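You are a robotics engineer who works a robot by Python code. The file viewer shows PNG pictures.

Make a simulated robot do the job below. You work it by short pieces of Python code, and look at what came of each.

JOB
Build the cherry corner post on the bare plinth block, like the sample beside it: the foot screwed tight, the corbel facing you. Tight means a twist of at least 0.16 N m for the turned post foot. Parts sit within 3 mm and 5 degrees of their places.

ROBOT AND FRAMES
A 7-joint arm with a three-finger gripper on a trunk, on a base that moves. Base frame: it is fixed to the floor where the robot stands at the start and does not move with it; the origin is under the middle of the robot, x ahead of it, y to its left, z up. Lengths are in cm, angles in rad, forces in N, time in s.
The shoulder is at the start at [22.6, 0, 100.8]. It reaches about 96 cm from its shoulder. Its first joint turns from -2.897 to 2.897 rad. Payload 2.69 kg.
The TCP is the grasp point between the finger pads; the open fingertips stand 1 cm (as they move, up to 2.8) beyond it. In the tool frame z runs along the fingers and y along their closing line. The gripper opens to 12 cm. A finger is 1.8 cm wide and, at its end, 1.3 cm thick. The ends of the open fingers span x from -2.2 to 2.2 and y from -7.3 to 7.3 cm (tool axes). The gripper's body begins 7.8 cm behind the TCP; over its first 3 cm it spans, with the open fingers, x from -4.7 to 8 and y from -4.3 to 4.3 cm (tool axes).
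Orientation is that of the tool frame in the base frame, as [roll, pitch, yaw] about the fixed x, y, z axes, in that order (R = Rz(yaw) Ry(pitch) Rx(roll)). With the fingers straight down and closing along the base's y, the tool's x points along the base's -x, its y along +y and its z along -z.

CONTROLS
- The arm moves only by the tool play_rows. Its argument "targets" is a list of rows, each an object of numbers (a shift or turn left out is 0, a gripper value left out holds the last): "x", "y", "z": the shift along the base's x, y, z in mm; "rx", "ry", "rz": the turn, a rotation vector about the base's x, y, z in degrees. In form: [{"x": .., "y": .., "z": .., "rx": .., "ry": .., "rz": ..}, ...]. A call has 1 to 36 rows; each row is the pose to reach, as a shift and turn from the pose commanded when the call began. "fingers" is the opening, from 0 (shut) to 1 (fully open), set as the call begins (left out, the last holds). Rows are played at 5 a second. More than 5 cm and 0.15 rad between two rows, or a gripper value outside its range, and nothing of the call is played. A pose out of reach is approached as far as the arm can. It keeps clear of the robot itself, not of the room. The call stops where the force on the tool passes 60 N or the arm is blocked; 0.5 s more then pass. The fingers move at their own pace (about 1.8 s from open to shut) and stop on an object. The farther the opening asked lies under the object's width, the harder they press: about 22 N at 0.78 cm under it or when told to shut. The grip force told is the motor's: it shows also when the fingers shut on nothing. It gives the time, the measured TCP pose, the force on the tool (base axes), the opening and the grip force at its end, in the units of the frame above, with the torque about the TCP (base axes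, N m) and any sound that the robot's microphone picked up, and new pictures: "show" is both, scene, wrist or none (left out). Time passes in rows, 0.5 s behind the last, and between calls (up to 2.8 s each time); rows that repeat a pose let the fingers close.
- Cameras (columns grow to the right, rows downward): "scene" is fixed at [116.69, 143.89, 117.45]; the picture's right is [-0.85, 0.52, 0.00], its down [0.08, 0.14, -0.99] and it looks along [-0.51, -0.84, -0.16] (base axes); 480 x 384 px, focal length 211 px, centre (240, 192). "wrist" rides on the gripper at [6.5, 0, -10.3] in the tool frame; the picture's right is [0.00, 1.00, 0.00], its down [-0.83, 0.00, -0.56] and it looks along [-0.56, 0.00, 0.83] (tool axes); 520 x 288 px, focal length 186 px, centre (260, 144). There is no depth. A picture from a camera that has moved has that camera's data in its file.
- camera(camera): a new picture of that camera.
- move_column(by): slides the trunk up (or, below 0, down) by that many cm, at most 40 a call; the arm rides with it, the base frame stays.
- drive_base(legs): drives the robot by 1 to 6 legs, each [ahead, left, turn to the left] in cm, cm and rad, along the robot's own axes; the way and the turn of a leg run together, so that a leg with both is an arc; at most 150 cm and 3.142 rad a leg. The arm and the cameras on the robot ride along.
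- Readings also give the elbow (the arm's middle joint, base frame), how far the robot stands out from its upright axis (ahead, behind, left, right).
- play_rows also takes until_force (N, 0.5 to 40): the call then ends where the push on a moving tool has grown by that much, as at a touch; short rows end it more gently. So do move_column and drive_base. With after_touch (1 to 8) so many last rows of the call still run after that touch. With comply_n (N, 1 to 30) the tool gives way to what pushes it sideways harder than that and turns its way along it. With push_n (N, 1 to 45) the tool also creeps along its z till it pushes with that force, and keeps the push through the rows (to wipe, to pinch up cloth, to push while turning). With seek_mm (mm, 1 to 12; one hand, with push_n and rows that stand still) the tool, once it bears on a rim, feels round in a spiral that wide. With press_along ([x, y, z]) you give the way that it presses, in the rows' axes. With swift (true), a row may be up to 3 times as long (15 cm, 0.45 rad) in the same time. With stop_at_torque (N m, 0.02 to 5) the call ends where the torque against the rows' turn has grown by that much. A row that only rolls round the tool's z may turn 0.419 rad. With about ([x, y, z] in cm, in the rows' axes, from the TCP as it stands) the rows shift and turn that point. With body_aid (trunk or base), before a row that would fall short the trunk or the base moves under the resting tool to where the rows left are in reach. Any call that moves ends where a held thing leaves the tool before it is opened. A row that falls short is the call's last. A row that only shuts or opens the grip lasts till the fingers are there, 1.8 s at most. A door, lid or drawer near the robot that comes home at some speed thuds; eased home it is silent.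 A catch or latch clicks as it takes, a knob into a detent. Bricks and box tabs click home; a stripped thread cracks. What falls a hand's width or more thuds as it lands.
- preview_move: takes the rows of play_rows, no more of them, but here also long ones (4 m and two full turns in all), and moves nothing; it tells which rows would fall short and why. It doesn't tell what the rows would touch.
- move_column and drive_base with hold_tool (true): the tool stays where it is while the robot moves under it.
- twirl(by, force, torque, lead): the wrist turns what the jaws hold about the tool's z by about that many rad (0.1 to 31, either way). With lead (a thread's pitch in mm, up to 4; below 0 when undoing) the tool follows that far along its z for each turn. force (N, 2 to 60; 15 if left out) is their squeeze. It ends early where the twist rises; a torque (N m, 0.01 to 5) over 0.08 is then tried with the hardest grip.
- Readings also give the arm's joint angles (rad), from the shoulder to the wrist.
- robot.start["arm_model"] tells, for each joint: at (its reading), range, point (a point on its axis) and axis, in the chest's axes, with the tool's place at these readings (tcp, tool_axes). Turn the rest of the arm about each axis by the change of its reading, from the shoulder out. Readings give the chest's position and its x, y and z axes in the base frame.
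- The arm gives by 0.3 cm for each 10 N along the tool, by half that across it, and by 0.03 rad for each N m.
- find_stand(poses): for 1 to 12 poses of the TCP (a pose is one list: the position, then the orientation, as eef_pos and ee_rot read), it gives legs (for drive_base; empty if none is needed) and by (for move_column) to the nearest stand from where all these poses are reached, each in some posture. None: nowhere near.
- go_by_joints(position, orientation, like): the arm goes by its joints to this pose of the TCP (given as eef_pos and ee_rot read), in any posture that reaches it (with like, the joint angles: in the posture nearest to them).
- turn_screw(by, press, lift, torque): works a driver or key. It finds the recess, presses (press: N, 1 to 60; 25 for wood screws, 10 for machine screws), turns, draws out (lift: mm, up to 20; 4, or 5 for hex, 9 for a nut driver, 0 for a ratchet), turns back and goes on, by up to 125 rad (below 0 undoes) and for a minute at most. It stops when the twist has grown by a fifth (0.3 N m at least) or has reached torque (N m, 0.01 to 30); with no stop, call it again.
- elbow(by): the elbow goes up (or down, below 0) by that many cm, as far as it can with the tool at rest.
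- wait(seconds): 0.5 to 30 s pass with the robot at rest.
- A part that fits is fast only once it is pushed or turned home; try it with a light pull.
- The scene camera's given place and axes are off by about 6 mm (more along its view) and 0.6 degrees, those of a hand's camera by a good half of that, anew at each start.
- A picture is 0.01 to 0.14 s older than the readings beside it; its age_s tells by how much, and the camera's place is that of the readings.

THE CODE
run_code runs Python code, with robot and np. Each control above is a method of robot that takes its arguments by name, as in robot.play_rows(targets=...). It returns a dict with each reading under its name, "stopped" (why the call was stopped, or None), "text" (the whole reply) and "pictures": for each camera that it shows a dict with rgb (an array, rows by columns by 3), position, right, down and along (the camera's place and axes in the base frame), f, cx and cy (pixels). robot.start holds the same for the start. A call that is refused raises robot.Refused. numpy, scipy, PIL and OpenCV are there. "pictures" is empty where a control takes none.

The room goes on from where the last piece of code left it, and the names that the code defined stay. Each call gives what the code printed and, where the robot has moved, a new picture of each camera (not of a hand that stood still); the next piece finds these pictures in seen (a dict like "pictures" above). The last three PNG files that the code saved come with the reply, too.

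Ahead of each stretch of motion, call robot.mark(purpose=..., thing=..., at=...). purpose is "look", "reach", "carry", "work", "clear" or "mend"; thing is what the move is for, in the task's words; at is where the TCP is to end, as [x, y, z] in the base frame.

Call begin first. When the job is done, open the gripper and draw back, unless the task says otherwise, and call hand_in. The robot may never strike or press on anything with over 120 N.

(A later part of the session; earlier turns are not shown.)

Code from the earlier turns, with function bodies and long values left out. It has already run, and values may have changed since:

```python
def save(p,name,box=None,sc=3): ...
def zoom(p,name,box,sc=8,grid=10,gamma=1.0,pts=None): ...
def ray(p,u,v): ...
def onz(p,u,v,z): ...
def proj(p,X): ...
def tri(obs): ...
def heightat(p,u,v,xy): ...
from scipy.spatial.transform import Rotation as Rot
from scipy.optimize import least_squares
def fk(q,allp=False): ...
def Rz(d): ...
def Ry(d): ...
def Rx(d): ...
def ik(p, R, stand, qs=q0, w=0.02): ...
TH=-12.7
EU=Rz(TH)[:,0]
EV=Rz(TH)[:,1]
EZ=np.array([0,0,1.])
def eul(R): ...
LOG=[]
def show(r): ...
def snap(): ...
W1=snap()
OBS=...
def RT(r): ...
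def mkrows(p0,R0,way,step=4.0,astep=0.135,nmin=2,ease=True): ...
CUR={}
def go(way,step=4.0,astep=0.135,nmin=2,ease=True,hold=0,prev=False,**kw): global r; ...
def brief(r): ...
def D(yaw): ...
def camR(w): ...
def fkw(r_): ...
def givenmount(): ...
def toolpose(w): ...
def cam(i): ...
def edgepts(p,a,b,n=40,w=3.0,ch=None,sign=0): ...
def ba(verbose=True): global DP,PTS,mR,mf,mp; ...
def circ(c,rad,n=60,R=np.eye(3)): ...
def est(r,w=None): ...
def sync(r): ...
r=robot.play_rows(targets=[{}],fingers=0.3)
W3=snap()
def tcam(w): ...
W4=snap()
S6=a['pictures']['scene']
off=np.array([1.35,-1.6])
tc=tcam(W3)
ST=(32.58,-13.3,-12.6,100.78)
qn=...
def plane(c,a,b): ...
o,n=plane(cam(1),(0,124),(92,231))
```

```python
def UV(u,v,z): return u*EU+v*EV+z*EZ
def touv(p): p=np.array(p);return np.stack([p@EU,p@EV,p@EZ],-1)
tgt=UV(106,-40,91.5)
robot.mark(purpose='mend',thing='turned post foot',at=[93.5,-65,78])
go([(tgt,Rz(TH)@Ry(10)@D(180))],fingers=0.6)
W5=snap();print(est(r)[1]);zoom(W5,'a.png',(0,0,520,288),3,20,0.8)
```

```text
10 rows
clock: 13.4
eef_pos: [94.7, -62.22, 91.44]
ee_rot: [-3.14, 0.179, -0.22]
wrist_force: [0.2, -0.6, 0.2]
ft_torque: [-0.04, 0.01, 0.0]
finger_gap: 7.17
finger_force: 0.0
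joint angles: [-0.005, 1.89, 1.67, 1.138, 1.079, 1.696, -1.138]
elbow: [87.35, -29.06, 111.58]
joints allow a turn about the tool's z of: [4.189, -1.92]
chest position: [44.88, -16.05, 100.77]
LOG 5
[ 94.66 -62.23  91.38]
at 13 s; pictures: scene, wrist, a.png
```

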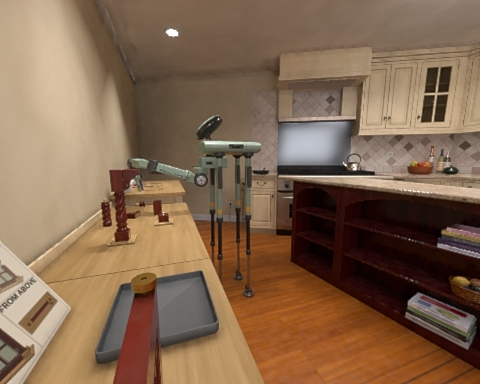

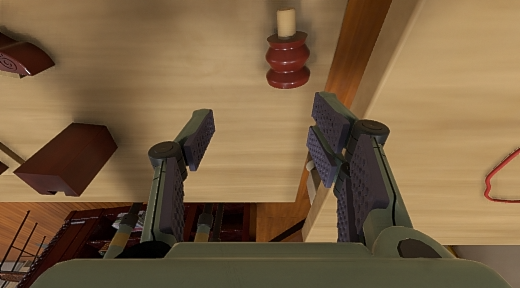

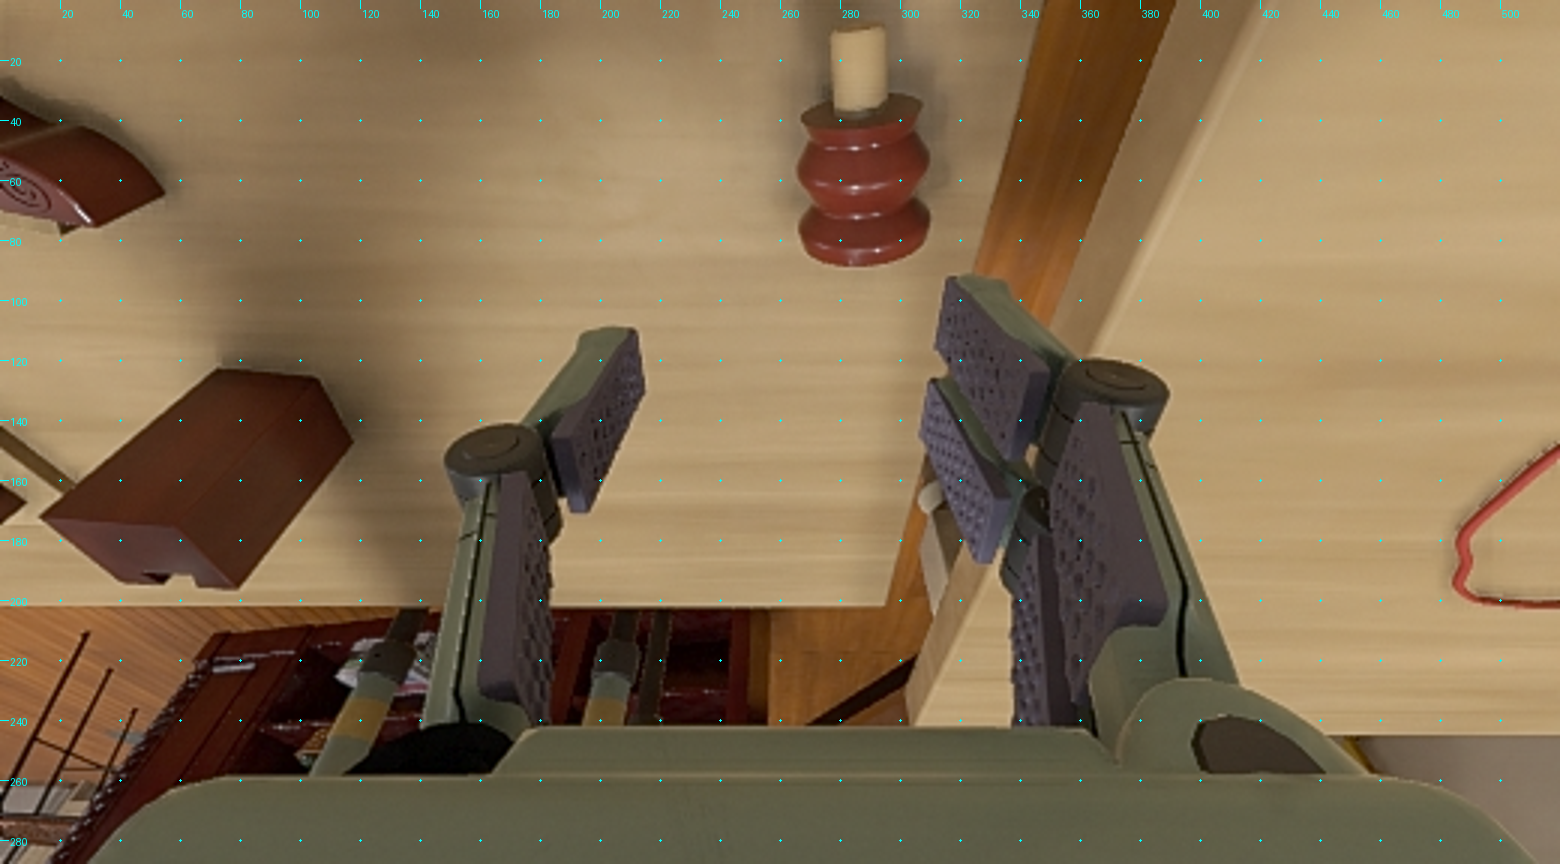

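```python
zoom(W5,'a.png',(255,0,325,95),12,5,0.8)
zoom(W4,'b.png',(95,75,195,150),12,5,0.7)
zoom(W4,'c.png',(195,105,295,245),9,5,0.7)
c5=cam(5)
for a,b,a1,b1 in [((423,0),(368,118),(0,124),(92,231)),((392,0),(347,106),(0,89),(90,210))]:
    o,n=plane(cam(1),a1,b1)
    for uv in (a,b):
        o2,d=ray(c5,*uv);print(touv(o2+d*((o-o2)@n)/(d@n)))
```

```text
[112.5  -50.12  85.18]
[103.05 -50.56  84.9 ]
[112.24 -49.48  82.78]
[103.18 -49.08  82.9 ]
at 13 s; pictures: a.png, b.png, c.png
```

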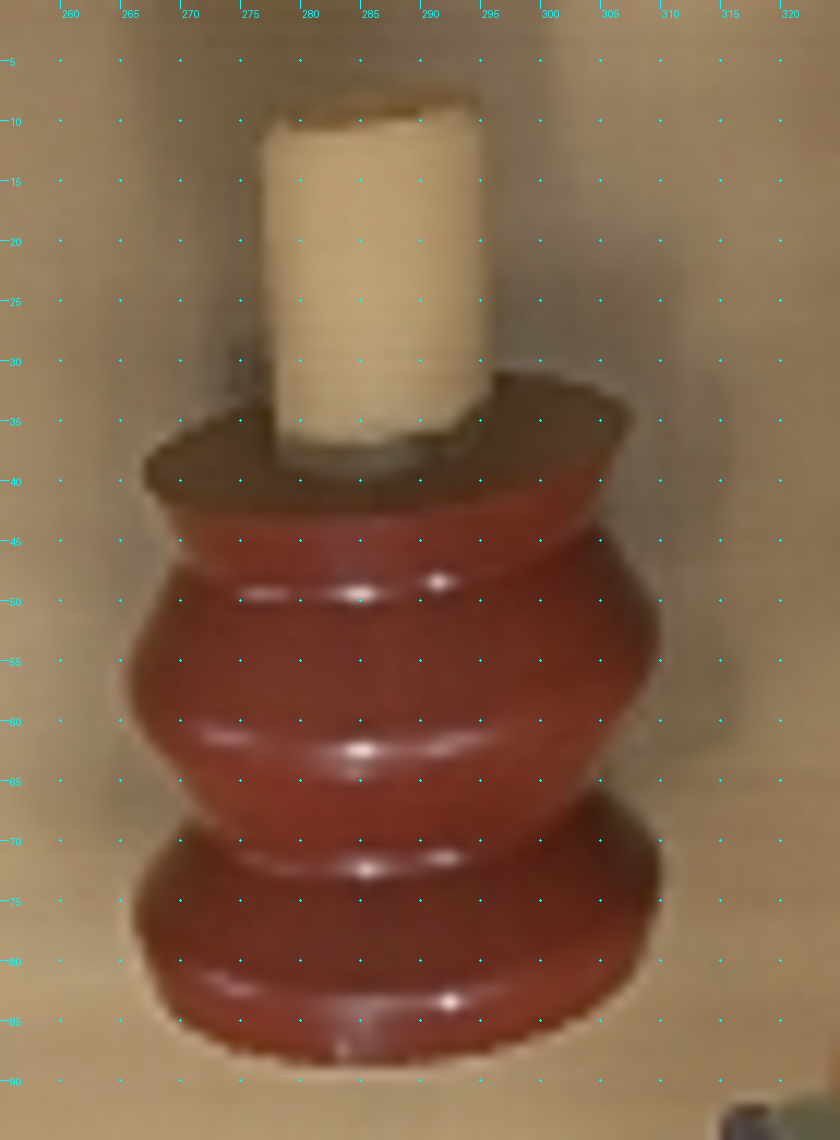

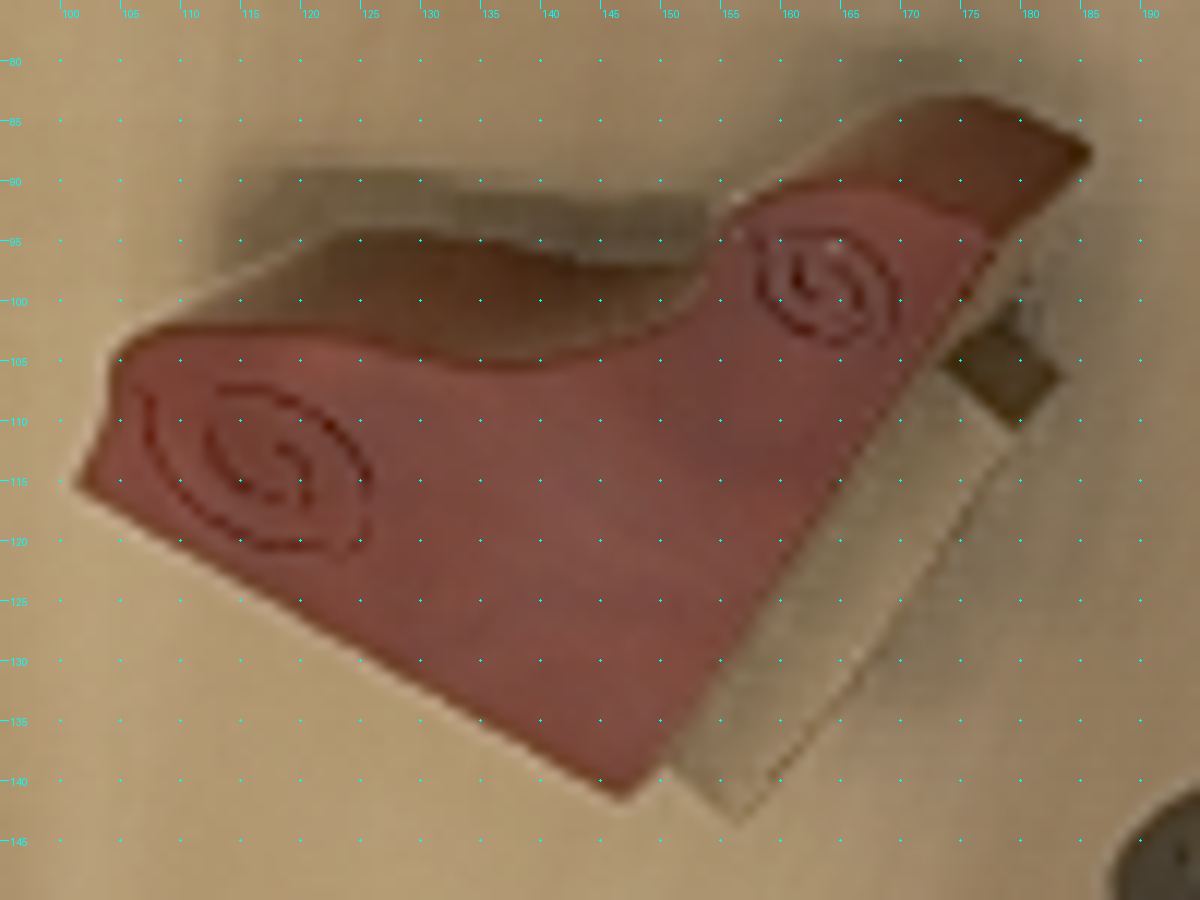

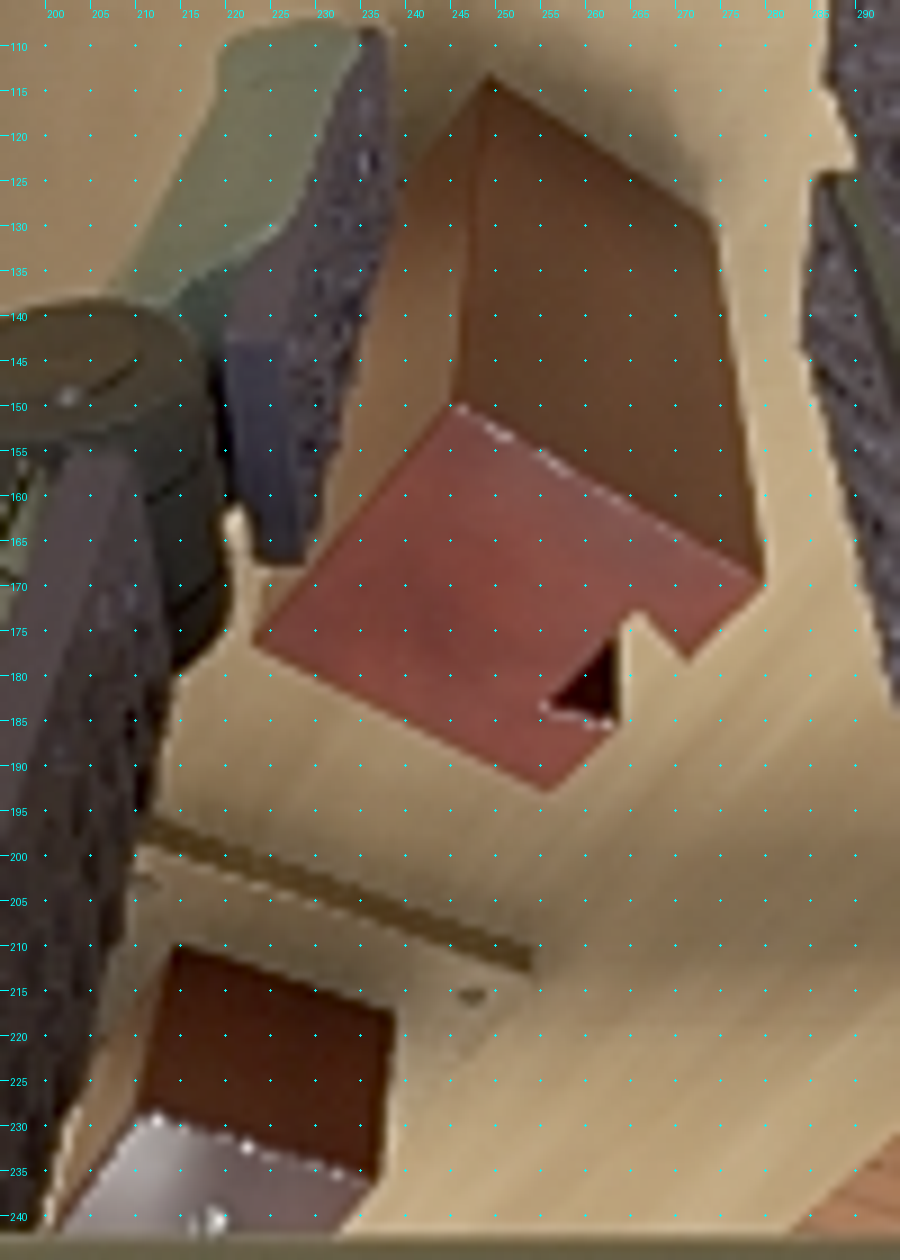

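```python
OBS['head_nl'][4]=(255.8,193.2);OBS['head_fl'][4]=(222.7,176.3);OBS['head_nr'][4]=(280.2,170.1);OBS['head_nr'].pop(0)
OBS['head_fr']={1:(224.0,81.8),4:(245.8,149.6),5:(13,171.2)}
OBS['head_nr'][5]=(79,196.3)
OBS['headb_fr']={4:(249.3,113.1),2:(309.3,213.8),5:(73,122.3)};OBS['headb_nr']={4:(274.4,129.8),2:(337.6,213.9),5:(117.8,146.8)}
OBS['slot_l'][4]=(255.5,183.5);OBS['slot_r'][4]=(265.3,172.7)
OBS['corb_tip'][4]=(101,115.5);OBS['corb_root'][4]=(147.2,141.9)
OBS['corb_bot0']={1:(240.2,117.2),2:(256,220.8),4:(186.1,87.6),5:(55,64)};OBS['corb_bot1']={1:(238.2,124.8),2:(256,238.2),4:(178,94.6)}
OBS['scr_nr'][4]=(247.4,215.6);OBS['blk_fr'][4]=(210.3,228.3)
OBS['footpeg'][3]=(263.2,172.3)
ba()
c5=cam(5);zc=76.9
P_={n:onz(c5,*uv,zc) for n,uv in dict(peg=(286,9.3),flL=(266.9,39.2),flR=(307.6,34.5),midL=(265.7,57),midR=(310,52.8),botL=(266.1,76.8),botR=(310.3,72.8)).items()}
for n,p in P_.items(): print(n,touv(p))
fl=(P_['flL']+P_['flR'])/2;mid=(P_['midL']+P_['midR'])/2;bot=(P_['botL']+P_['botR'])/2
ax=P_['peg']-bot;print(np.linalg.norm(ax),np.degrees(np.arctan2(ax[1],ax[0])));ax/=np.linalg.norm(ax)
print(touv(mid),[(x-P_['peg'])@ax+7.55 for x in(fl,mid,bot)],[np.linalg.norm(P_[k+'L']-P_[k+'R']) for k in('fl','mid','bot')])
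tc=tcam(W5)
for x,u,v in [(2.3,389.5,131),(2.3,414,230),(1.0,147.5,154)]:
    o,d=ray(tc,u,v);print('knuckle',o+d*(x-o[0])/d[0])
```

```text
mount [  6.29  -0.26 -10.09] dR [-0.21  0.22 -0.13] f 186.49 sd [0.06 0.02 0.12] [0.07 0.09 0.07] pad [4.62 0.89 1.01 0.07 0.26] [2.42 1.01] rms 9.43
  scr_fr [91.17 -9.11 75.1 ]
  scr_fl [93.26  0.05 75.11]
  scr_nr [82.02 -7.07 75.13]
  blk_fr [90.04 -7.31 80.  ]
  blk_fl [91.46 -1.07 79.95]
  bolt [87.63 -3.51 81.54]
  footpeg [ 88.97 -59.69  81.32]
  head_nl [ 84.95 -25.58  84.76]
  head_fl [ 90.17 -27.46  84.72]
  head_nr [ 83.06 -30.79  84.85]
  slot_l [ 85.57 -27.48  84.83]
  slot_r [ 84.81 -29.69  84.73]
  corb_tip [109.77 -27.68  77.6 ]
  corb_root [103.31 -24.69  77.62]
  sscr_nr [107.69  15.87  75.11]
  head_fr [ 88.29 -32.63  84.77]
  headb_fr [ 88.48 -32.38  73.67]
  headb_nr [ 83.08 -30.81  73.94]
  corb_bot0 [ 98.85 -34.17  74.07]
  corb_bot1 [ 98.84 -34.25  77.71]
peg [110.83 -42.32  76.9 ]
flL [108.06 -40.46  76.9 ]
flR [108.57 -44.95  76.9 ]
midL [106.15 -40.39  76.9 ]
midR [106.66 -45.59  76.9 ]
botL [103.72 -40.51  76.9 ]
botR [104.28 -46.09  76.9 ]
6.89558502245492 -4.554469592846027
[106.41 -42.99  76.9 ] [np.float64(5.009041223511924), np.float64(3.080647097689207), np.float64(0.6544149775450787)] [np.float64(4.514376450677615), np.float64(5.224787298481308), np.float64(5.604504044453534)]
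knuckle [ 2.3   5.47 -3.  ]
knuckle [ 2.3   3.32 -7.62]
knuckle [ 1.   -5.49 -3.01]
at 13 s; pictures: none, as the robot has not moved
```

```python
OBS['head_fl'][5]=OBS['head_fr'].pop(5);OBS['headb_fr'][5]=(106,125.8)
ba()
c5=cam(5);zc=76.7
P_={n:onz(c5,*uv,zc) for n,uv in dict(peg=(286,9.3),flL=(266.9,39.2),flR=(307.6,34.5),midL=(265.7,57),midR=(310,52.8),botL=(266.1,76.8),botR=(310.3,72.8)).items()}
mid=(P_['midL']+P_['midR'])/2;print(touv(mid))
Rg=Rz(-5.5)@Ry(27)@D(180);axf=Rz(-5.5)[:,0]
G=mid-0.12*axf-Rg[:,2]*(2.78-1.4);print(G,touv(G),(G+Rg@[2.2,0,2.8])[2])
robot.mark(purpose='mend',thing='turned post foot',at=[float(x) for x in G])
way=[(G+[0.3,0,8.5],Rz(-7)@Ry(22)@D(180)),(G+[0,0,2.5],Rg)]
go(way,step=2.5,prev=True)
go(way,step=2.5)
W6=snap();print(est(r)[1],CUR['p']);zoom(W6,'a.png',(120,0,440,250),4,10,0.8)
```

```text
mount [  6.3   -0.26 -10.12] dR [-0.23  0.21 -0.13] f 186.26 sd [0.05 0.02 0.12] [0.07 0.09 0.07] pad [4.64 0.9  1.01 0.08 0.28] [2.42 1.  ] rms 0.48
  scr_fr [91.16 -9.11 75.16]
  scr_fl [93.25  0.06 75.17]
  scr_nr [82.   -7.06 75.19]
  blk_fr [90.03 -7.3  80.05]
  blk_fl [91.46 -1.06 80.  ]
  bolt [87.63 -3.5  81.6 ]
  footpeg [ 88.96 -59.71  81.37]
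  head_nl [ 84.93 -25.59  84.81]
  head_fl [ 90.15 -27.47  84.78]
  head_nr [ 83.07 -30.78  84.9 ]
  slot_l [ 85.56 -27.49  84.88]
  slot_r [ 84.8  -29.7   84.77]
  corb_tip [109.77 -27.7   77.65]
  corb_root [103.32 -24.7   77.67]
  sscr_nr [107.69  15.89  75.19]
  head_fr [ 88.22 -32.69  84.87]
  headb_fr [ 88.25 -32.75  74.08]
  headb_nr [ 83.08 -30.76  73.95]
  corb_bot0 [ 98.9  -34.15  74.08]
  corb_bot1 [ 98.83 -34.27  77.77]
[106.36 -43.03  76.7 ]
[ 94.8  -65.41  77.93] [106.86 -42.96  77.93] 74.43599163622551
6 every row is in reach
6 rows
clock: 15.1
eef_pos: [94.83, -65.44, 80.46]
ee_rot: [3.138, 0.469, -0.092]
wrist_force: [1.3, -0.3, -0.7]
ft_torque: [0.01, 0.04, 0.01]
finger_gap: 7.17
finger_force: 0.1
joint angles: [0.183, 1.635, 1.719, 0.716, 1.012, 1.765, -1.049]
elbow: [86.39, -35.75, 102.34]
joints allow a turn about the tool's z of: [4.014, -2.094]
chest position: [44.88, -16.04, 100.77]
LOG 6
[ 94.81 -65.32  80.41] [ 94.8  -65.41  80.43]
at 15 s; pictures: scene, wrist, a.png
```

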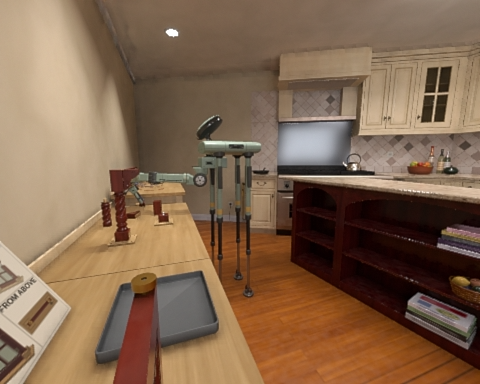

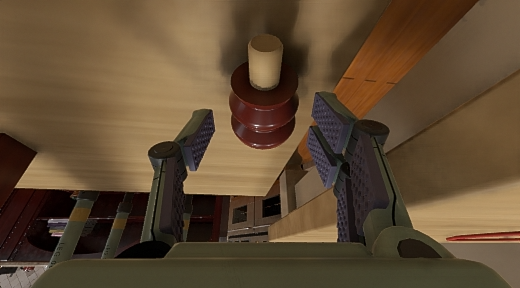

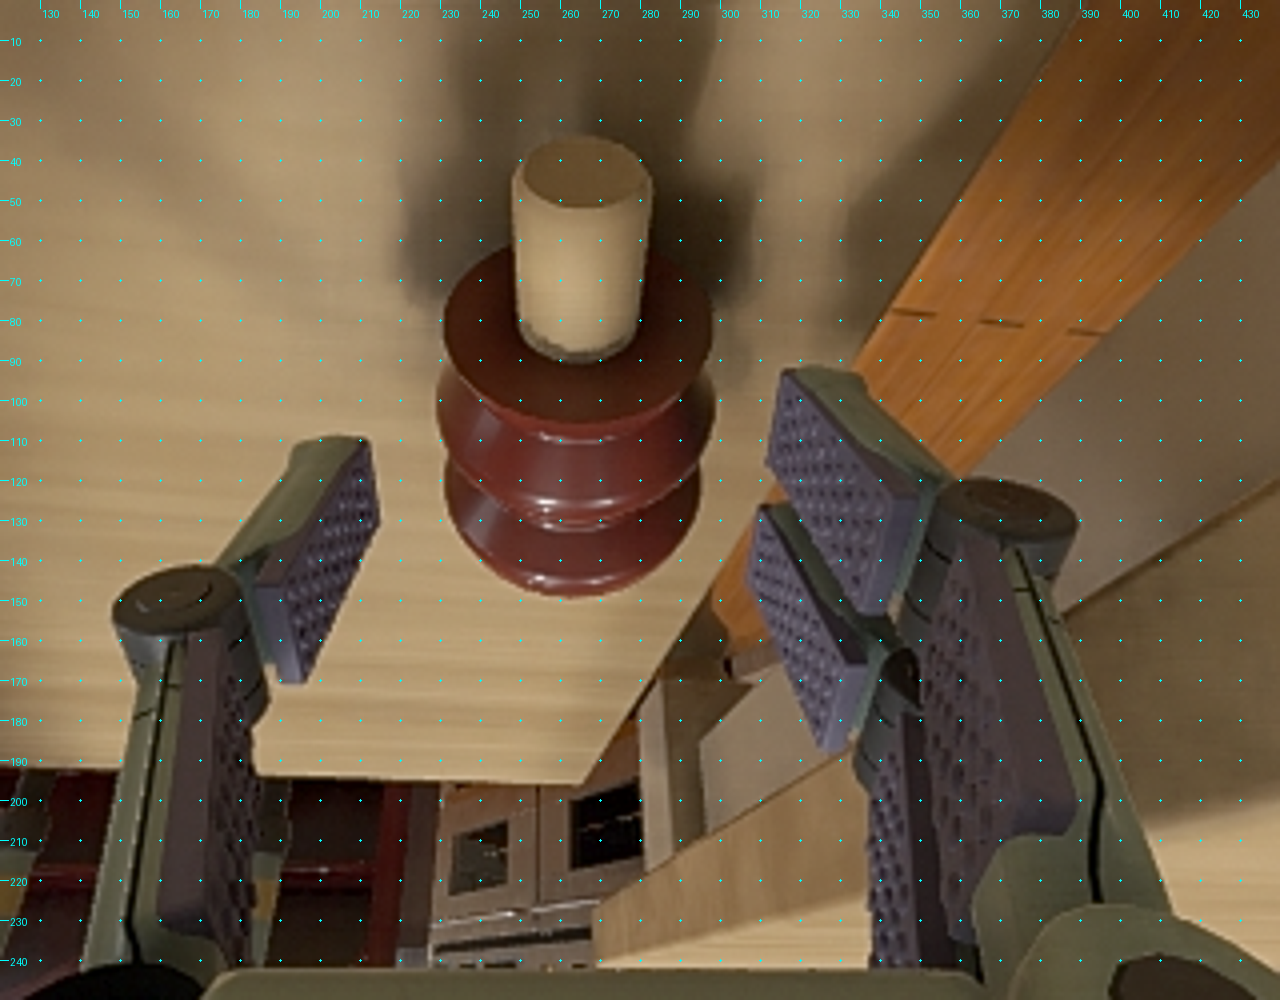

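```python
c6=cam(6)
print(tri([(c5,286,9.3),(c6,265.7,43)]),tri([(c5,287.2,36.9),(c6,264.5,82)]),tri([(c5,287.8,54.9),(c6,264,102.5)]),tri([(c5,288.2,74.8),(c6,263,122.3)]),mid)
go([(G,Rg)],step=0.6,until_force=6,ease=False)
r=robot.play_rows(targets=[{}],fingers=0.0);print(brief(r))
W7=snap();print(est(r)[1],CUR['p']);zoom(W7,'a.png',(180,30,350,200),6,10,0.7)
```

```text
(array([ 98.78, -65.73,  76.66]), [0.05, 0.05]) (array([ 96.29, -65.52,  76.94]), [0.02, 0.02]) (array([ 94.4 , -65.37,  77.01]), [0.02, 0.02]) (array([ 92.03, -65.14,  77.09]), [0.01, 0.01]) [ 94.3  -65.36  76.7 ]
5 rows
clock: 16.5
eef_pos: [94.98, -65.48, 77.8]
ee_rot: [3.138, 0.469, -0.094]
wrist_force: [0.2, 0.3, 0.2]
ft_torque: [-0.02, -0.02, 0.03]
finger_gap: 7.17
finger_force: 0.0
joint angles: [0.19, 1.6, 1.731, 0.707, 1.028, 1.735, -1.033]
elbow: [86.44, -35.67, 101.29]
joints allow a turn about the tool's z of: [4.014, -2.094]
chest position: [44.88, -16.06, 100.77]
clock: 18.0
eef_pos: [94.98, -65.48, 77.8]
ee_rot: [3.138, 0.469, -0.094]
wrist_force: [0.6, -0.1, -1.1]
mean force: [0.14, -0.18, -0.18]
ft_torque: [-0.03, 0.01, 0.0]
finger_gap: 5.32
finger_force: 21.6
joint angles: [0.19, 1.6, 1.731, 0.707, 1.028, 1.735, -1.033]
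elbow: [86.44, -35.67, 101.29]
joints allow a turn about the tool's z of: [4.014, -2.094]
chest position: [44.88, -16.05, 100.77]
LOG 7
[ 94.84 -65.49  77.84] [ 94.8  -65.41  77.93]
at 18 s; pictures: scene, wrist, a.png
```

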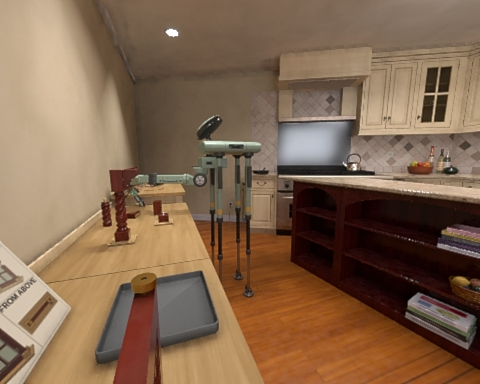

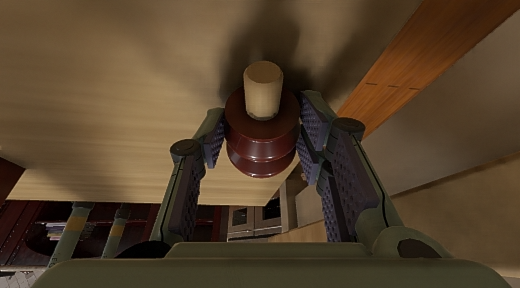

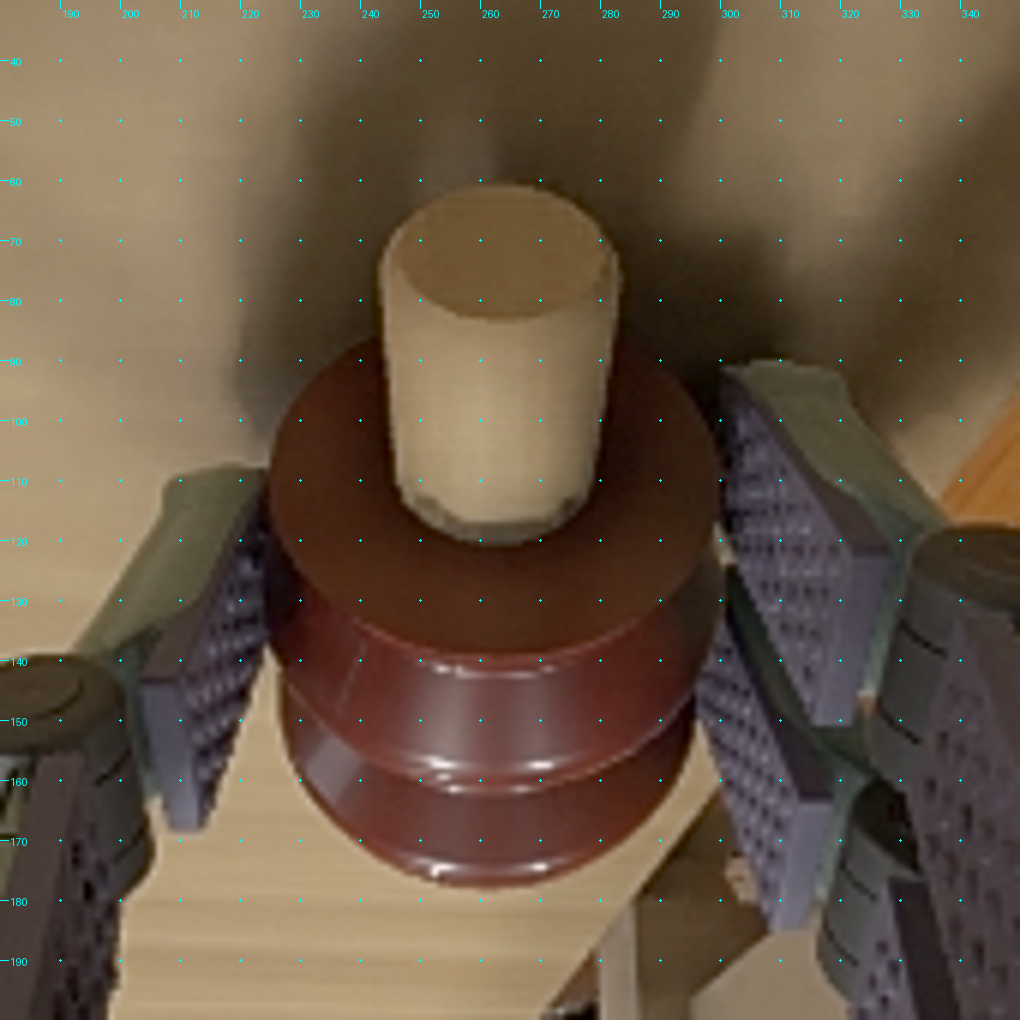

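```python
def fitrev(c,pts,model,p0,a0):
    a0=np.array(a0,float)/np.linalg.norm(a0);e1=np.cross(a0,[0,1,0.01]);e1/=np.linalg.norm(e1);e2=np.cross(a0,e1)
    def un(x):
        a=a0+x[3]*e1+x[4]*e2;return x[:3],a/np.linalg.norm(a)
    def f(x):
        p,a=un(x);res=[]
        for n,L in pts.items():
            s_,rr=model[n];cc=p+a*s_
            for uv in L:
                o,d=ray(c,*uv);X=o+d*((cc-o)@a)/(d@a);res.append(np.linalg.norm(X-cc)-rr)
        return res
    o=least_squares(f,np.r_[p0,0,0]);return (*un(o.x),o.fun)
FM=dict(peg=(7.5,.88),fl=(5.0,2.27),mid=(3.08,2.62),bot=(.62,2.8))
pts={'peg':[(263.5,60.6),(263.5,83.3),(246.2,72),(281,72)],'fl':[(224.8,113),(300.1,111),(262,139.3),(243,86.5),(283,86.5)],'bot':[(226.7,146),(296,146),(261.5,177.7)],'mid':[(223.6,128),(300,128),(262,161)]}
fp,fa,res=fitrev(tcam(W7),pts,FM,[-2.6,0,2.6],[.9,0,-.4]);print(fp,fa,res,np.degrees(np.arctan2(-fa[2],fa[0])))
def align(R,a_tool,target=EZ):
    a=R@a_tool;v=np.cross(a,target);return Rot.from_rotvec(v/max(np.linalg.norm(v),1e-9)*np.arctan2(np.linalg.norm(v),a@target)).as_matrix()@R
Rs_=align(Rz(-15)@Ry(-66)@D(180),fa)
B=UV(108,-34,74.0);Ps=B-Rs_@fp;print(Ps,'lowest finger',(Ps+Rs_@[-2.2,2.7,2.8])[2],'body',(Ps+Rs_@[-4.7,0,-7.8])[2])
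way=[(G+[0,1,2.5],Rz(-6)@Ry(22)@D(180)),((G+Ps)/2+[0,2,3.2],Rz(-10)@Ry(-20)@D(180)),(Ps+[0,0,1.5],Rs_)]
out=go(way,prev=True)
def simik(out,q,st=None):
    for p,R in out:
        q,e,P=ik(p,R,st or ST,q,0.05);print(round(e,2),q,'elbow',touv(P[3]),'wrist',touv(P[5]))
    return q
simik(out[::2]+out[-1:],np.array(r['joint angles']))
```

```text
[-2.62 -0.03  2.54] [ 0.91 -0.   -0.41] [ 0.01 -0.04 -0.03 -0.03  0.01 -0.01  0.05 -0.05  0.02 -0.02 -0.03 -0.04
  0.02  0.    0.03] 24.422378223059447
[ 96.68 -56.62  77.43] lowest finger 74.27292123307363 body 76.37958194074969
14 every row is in reach
0.0 [ 0.13  1.65  1.73  0.85  1.04  1.7  -1.09] elbow [ 92.52 -13.65 103.25] wrist [116.   -41.12 101.66]
0.0 [-0.04  1.76  1.74  1.25  1.19  1.51 -1.26] elbow [ 92.92  -7.65 106.81] wrist [109.91 -39.47 103.97]
0.0 [-0.14  1.85  1.77  1.54  1.39  1.37 -1.43] elbow [ 92.28  -4.16 109.86] wrist [103.86 -37.97 104.26]
0.0 [-0.19  1.92  1.82  1.76  1.64  1.28 -1.63] elbow [ 91.44  -2.53 112.29] wrist [ 98.07 -36.84 102.9 ]
0.0 [-0.21  1.95  1.88  1.95  1.95  1.27 -1.87] elbow [ 91.03  -1.95 113.27] wrist [ 92.81 -35.47  99.79]
0.0 [-0.18  1.94  1.98  2.08  2.29  1.37 -2.1 ] elbow [ 91.37  -2.68 112.56] wrist [ 88.5  -34.19  95.02]
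0.0 [-0.12  1.9   2.11  2.13  2.57  1.52 -2.25] elbow [ 92.05  -4.47 110.76] wrist [ 85.76 -33.27  89.8 ]
0.0 [-0.11  1.89  2.14  2.13  2.62  1.55 -2.28] elbow [ 92.19  -4.95 110.31] wrist [ 85.35 -33.12  88.67]
at 18 s; pictures: scene, wrist
```

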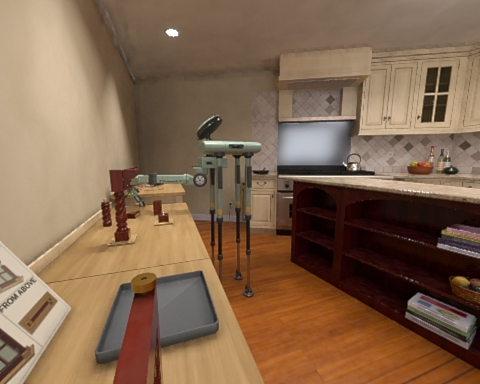

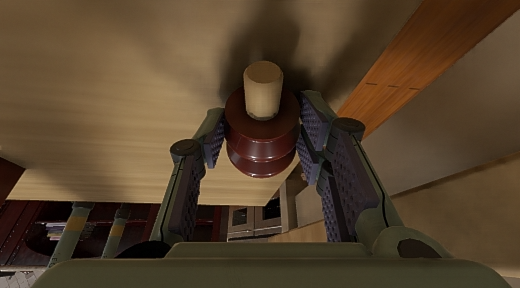

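```python
robot.mark(purpose='mend',thing='turned post foot',at=[float(x) for x in Ps])
go(way,astep=0.125)
W8=snap();print(est(r)[1],CUR['p']);zoom(W8,'a.png',(180,30,350,200),6,10,0.7);zoom(LOG[-1][2],'b.png',(120,160,220,230),10,0,0.8)
```

```text
15 rows
clock: 21.5
eef_pos: [96.59, -56.79, 78.96]
ee_rot: [3.139, -1.144, -0.263]
wrist_force: [0.7, 0.7, -1.9]
ft_torque: [0.0, 0.03, 0.02]
finger_gap: 5.32
finger_force: 21.5
joint angles: [-0.145, 1.84, 2.091, 2.135, 2.656, 1.58, -2.222]
elbow: [89.4, -23.85, 108.57]
joints allow a turn about the tool's z of: [5.585, -1.047]
chest position: [45.01, -16.03, 100.75]
LOG 8
[ 96.7  -56.62  79.08] [ 96.68 -56.62  78.93]
at 21 s; pictures: scene, wrist, a.png, b.png
```

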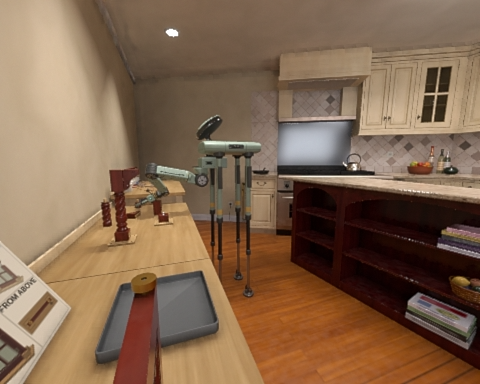

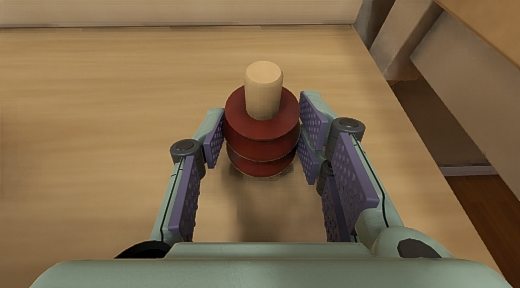

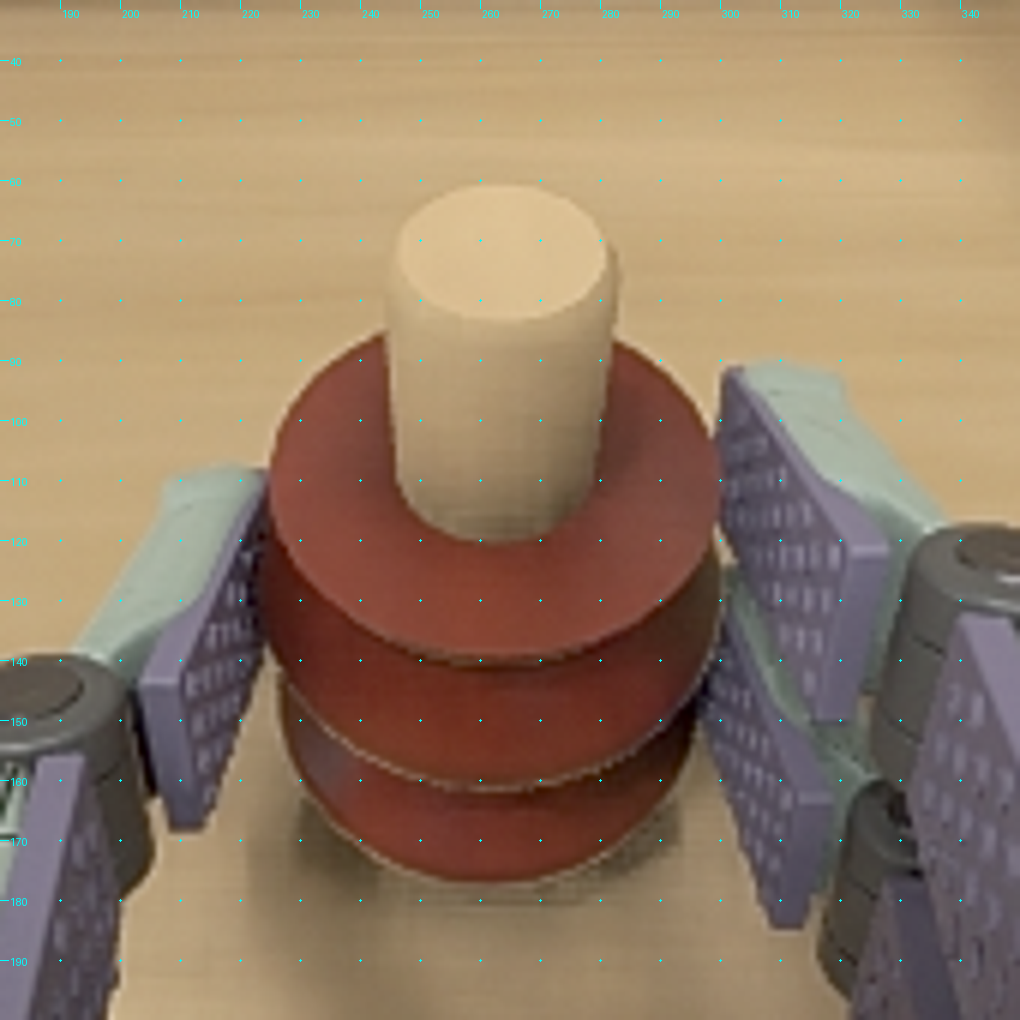

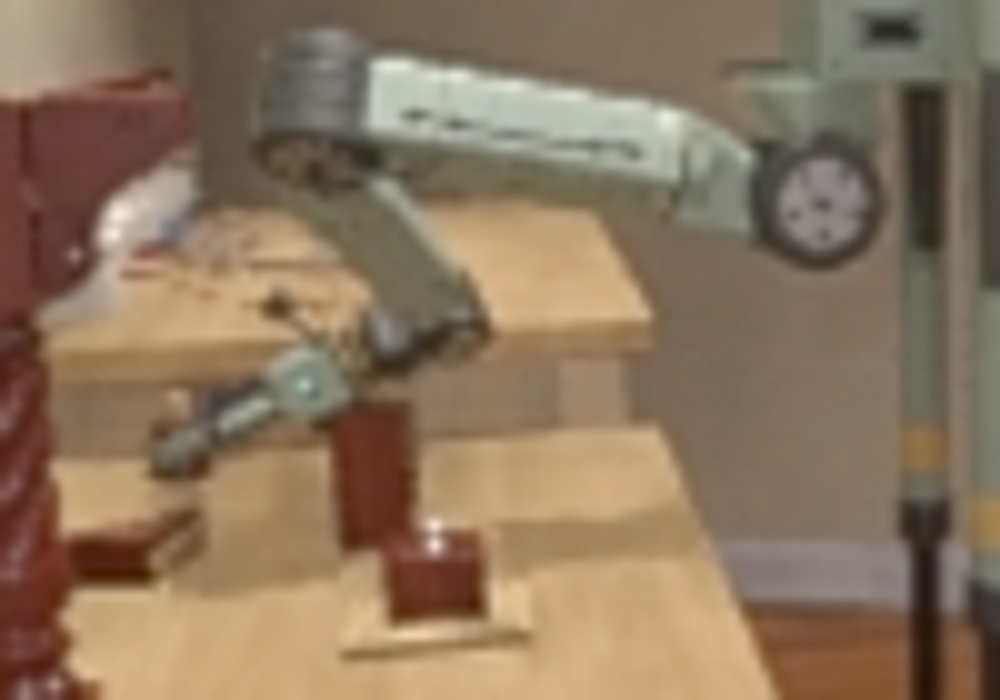

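```python
go([(Ps+[0,0,-0.35],Rs_)],step=0.25,until_force=3,ease=False)
W9=snap();print(est(r)[1],Ps);zoom(W9,'a.png',(180,30,350,200),4,10,0.7)
```

```text
8 rows
clock: 23.6
eef_pos: [96.79, -56.54, 77.53]
ee_rot: [3.141, -1.144, -0.265]
wrist_force: [0.6, 0.9, 0.2]
ft_torque: [0.02, -0.03, 0.0]
finger_gap: 5.32
finger_force: 21.3
joint angles: [-0.131, 1.819, 2.126, 2.121, 2.679, 1.576, -2.243]
elbow: [89.46, -24.69, 107.94]
joints allow a turn about the tool's z of: [5.585, -1.047]
chest position: [44.87, -16.07, 100.85]
stopped in row 8: the force on the tool changed by as much as was asked; the commanded pose now lies on the row's line, as far along as the tool got
LOG 9
[ 96.72 -56.55  77.64] [ 96.68 -56.62  77.43]
at 24 s; pictures: scene, wrist, a.png
```

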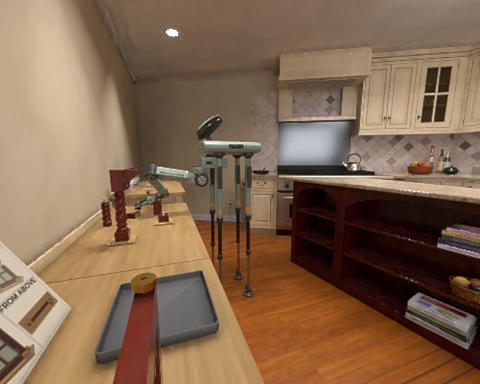

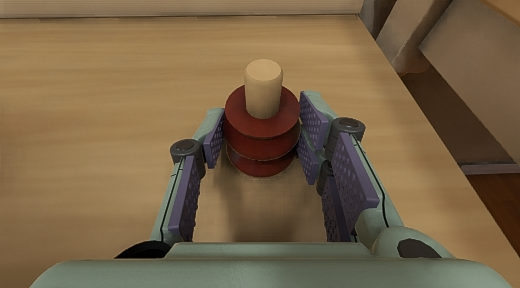

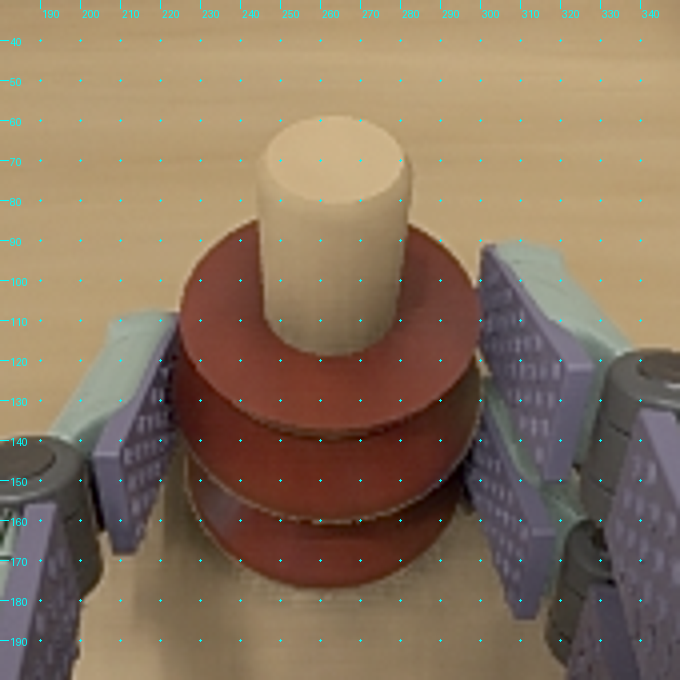

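```python
def go(way,step=4.0,astep=0.135,nmin=2,ease=True,hold=0,prev=False,pre=0,**kw):
    global r
    rows,out=mkrows(CUR['p'],CUR['R'],way,step,astep,nmin,ease)
    rows=[{}]*pre+rows+[rows[-1]]*hold
    if prev:
        print(len(rows),robot.preview_move(targets=rows)['text']);return out
    r=robot.play_rows(targets=rows,**kw);print(len(rows),'rows');print(brief(r))
    if r['stopped'] or any(k in kw for k in('push_n','comply_n')): sync(r)
    else: CUR['p'],CUR['R']=out[-1]
    return r
B=CUR['p']+CUR['R']@fp;print(B)
T=np.array([B[0],B[1],82.45])
robot.mark(purpose='mend',thing='turned post foot',at=[float(x) for x in T])
go([(CUR['p']+[0.1,0,1.2],Rz(-15)@Ry(-58)@D(180)),(T,D(167))],pre=1,fingers=0.6)
W10=snap();print(est(r)[1],T);zoom(W10,'a.png',(220,55,305,150),10,5,0.7)
```

```text
[ 97.92 -56.84  74.2 ]
11 rows
clock: 26.8
eef_pos: [97.73, -56.9, 82.32]
ee_rot: [-3.14, 0.0, -0.222]
wrist_force: [-0.3, -0.5, -0.6]
ft_torque: [-0.02, -0.01, -0.02]
finger_gap: 7.13
finger_force: 0.0
joint angles: [-0.223, 1.785, 1.679, 1.471, 1.347, 1.487, -1.225]
elbow: [89.71, -21.61, 108.08]
joints allow a turn about the tool's z of: [4.189, -1.92]
chest position: [44.87, -16.05, 100.88]
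LOG 10
[ 97.76 -56.92  82.34] [ 97.92 -56.84  82.45]
at 27 s; pictures: scene, wrist, a.png
```

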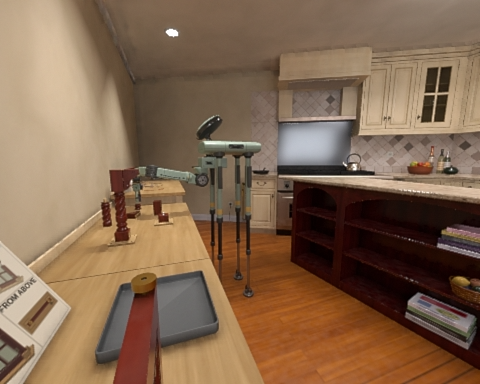

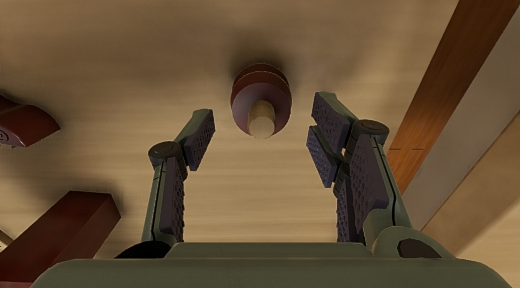

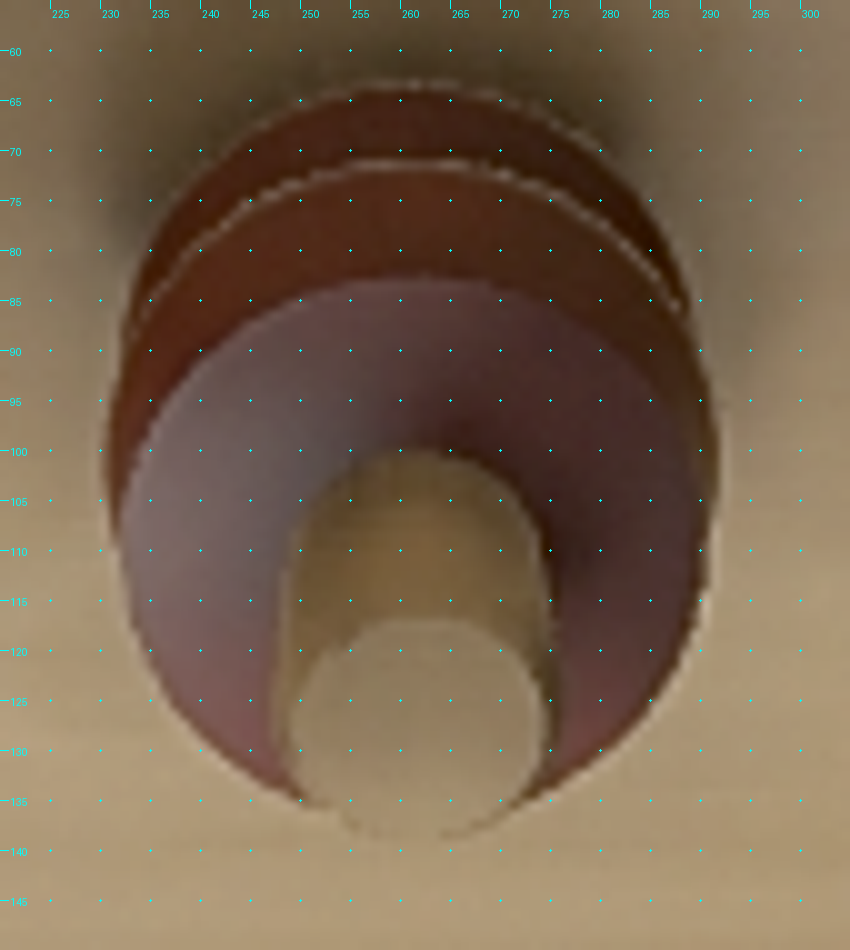

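```python
pts={'peg':[(261.7,116.5),(261.7,138.8),(249,127.5),(274.4,127.5)],'fl':[(232,108),(290.6,108),(261.5,82.6),(250,135),(273,135)],'bot':[(261.2,63.3),(235,77),(286,77)],'mid':[(230.3,101),(292.2,101),(261.2,71.4)]}
fp,fa,res=fitrev(tcam(W10),pts,FM,[0,0,8],[0,0,-1]);print(fp,fa,res,'peg',fp+6.5*fa)
if fp[2]-5.0>2.9 and np.abs((fp+6.5*fa)[:2]).max()<0.25:
    r=robot.play_rows(targets=[{}],fingers=0.0);print(brief(r))
    W11=snap();print(est(r)[1]);zoom(W11,'a.png',(210,55,315,160),9,5,0.7)
```

```text
[ 0.39 -0.08  8.28] [-0.01  0.   -1.  ] [-0.04 -0.04 -0.03 -0.04  0.    0.    0.01 -0.02  0.01 -0.05  0.05  0.01
  0.02  0.06 -0.01] peg [ 0.35 -0.06  1.78]
at 27 s; pictures: none, as the robot has not moved
```

```python
go([(CUR['p']+CUR['R']@[0.28,-0.04,0.1],CUR['R'])],nmin=1,ease=False,hold=4,fingers=0.0)
W11=snap();print(est(r)[1],CUR['p']);zoom(W11,'a.png',(210,55,315,160),9,5,0.7)
```

```text
5 rows
clock: 27.8
eef_pos: [98.15, -56.96, 82.08]
ee_rot: [-3.139, 0.0, -0.224]
wrist_force: [0.1, -0.1, 1.0]
mean force: [0.26, 0.21, -0.12]
ft_torque: [0.02, 0.02, 0.0]
finger_gap: 1.92
finger_force: 16.3
joint angles: [-0.22, 1.782, 1.681, 1.459, 1.349, 1.489, -1.213]
elbow: [89.8, -21.87, 107.8]
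joints allow a turn about the tool's z of: [4.189, -1.92]
chest position: [44.87, -16.06, 100.88]
LOG 11
[ 98.15 -56.92  82.21] [ 98.2  -56.86  82.35]
at 28 s; pictures: scene, wrist, a.png
```

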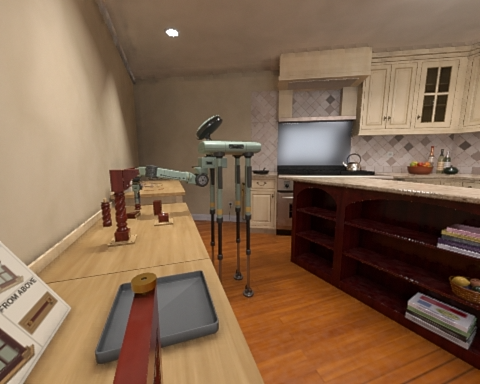

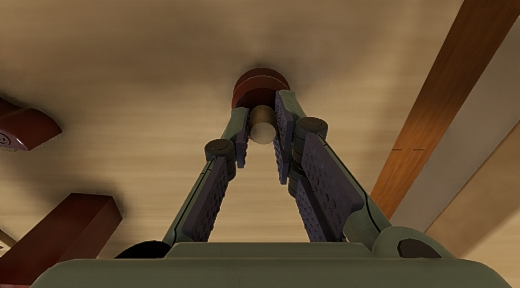

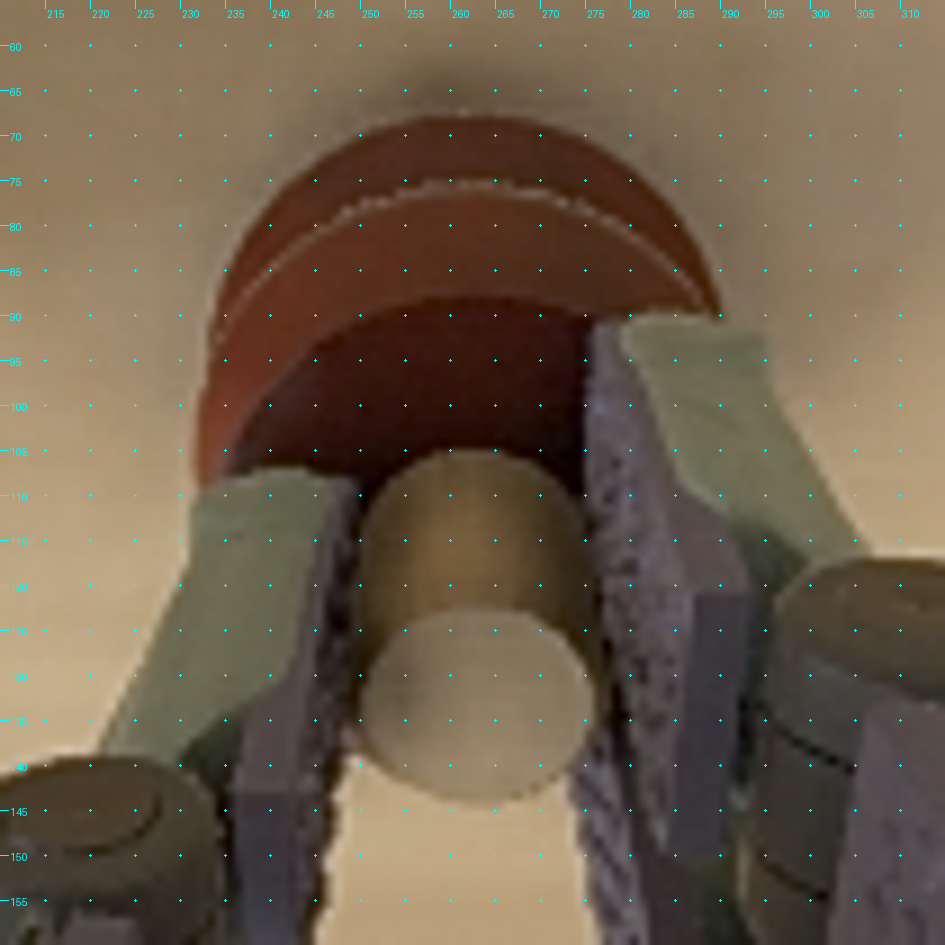

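```python
BO=PTS['bolt'].copy();print(touv(BO))
robot.mark(purpose='carry',thing='turned post foot',at=[float(BO[0]),float(BO[1]),89.0])
way=[(CUR['p']+[0,0.5,2.5],D(170)),(UV(101.5,-10,90.5),D(210)),(UV(97,3,91.8),D(235)),([BO[0],BO[1],91.3],D(262))]
go(way,step=3.3,prev=True)
go(way,step=3.3)
W12=snap();print(est(r)[1],CUR['p']);zoom(W12,'a.png',(190,20,335,160),8,5,0.7)
```

```text
[86.25 15.85 81.6 ]
19 every row is in reach
19 rows
clock: 32.1
eef_pos: [87.62, -3.57, 91.23]
ee_rot: [-3.141, -0.001, 1.436]
wrist_force: [0.0, 0.1, 0.0]
ft_torque: [-0.02, 0.02, -0.03]
finger_gap: 1.92
finger_force: 22.2
joint angles: [-1.824, 1.902, 1.314, 2.21, 1.154, 1.573, -2.082]
elbow: [57.01, 15.66, 113.28]
joints allow a turn about the tool's z of: [5.236, -0.349]
chest position: [44.88, -16.07, 100.86]
LOG 12
[87.56 -3.54 91.22] [87.63 -3.5  91.3 ]
at 32 s; pictures: scene, wrist, a.png
```

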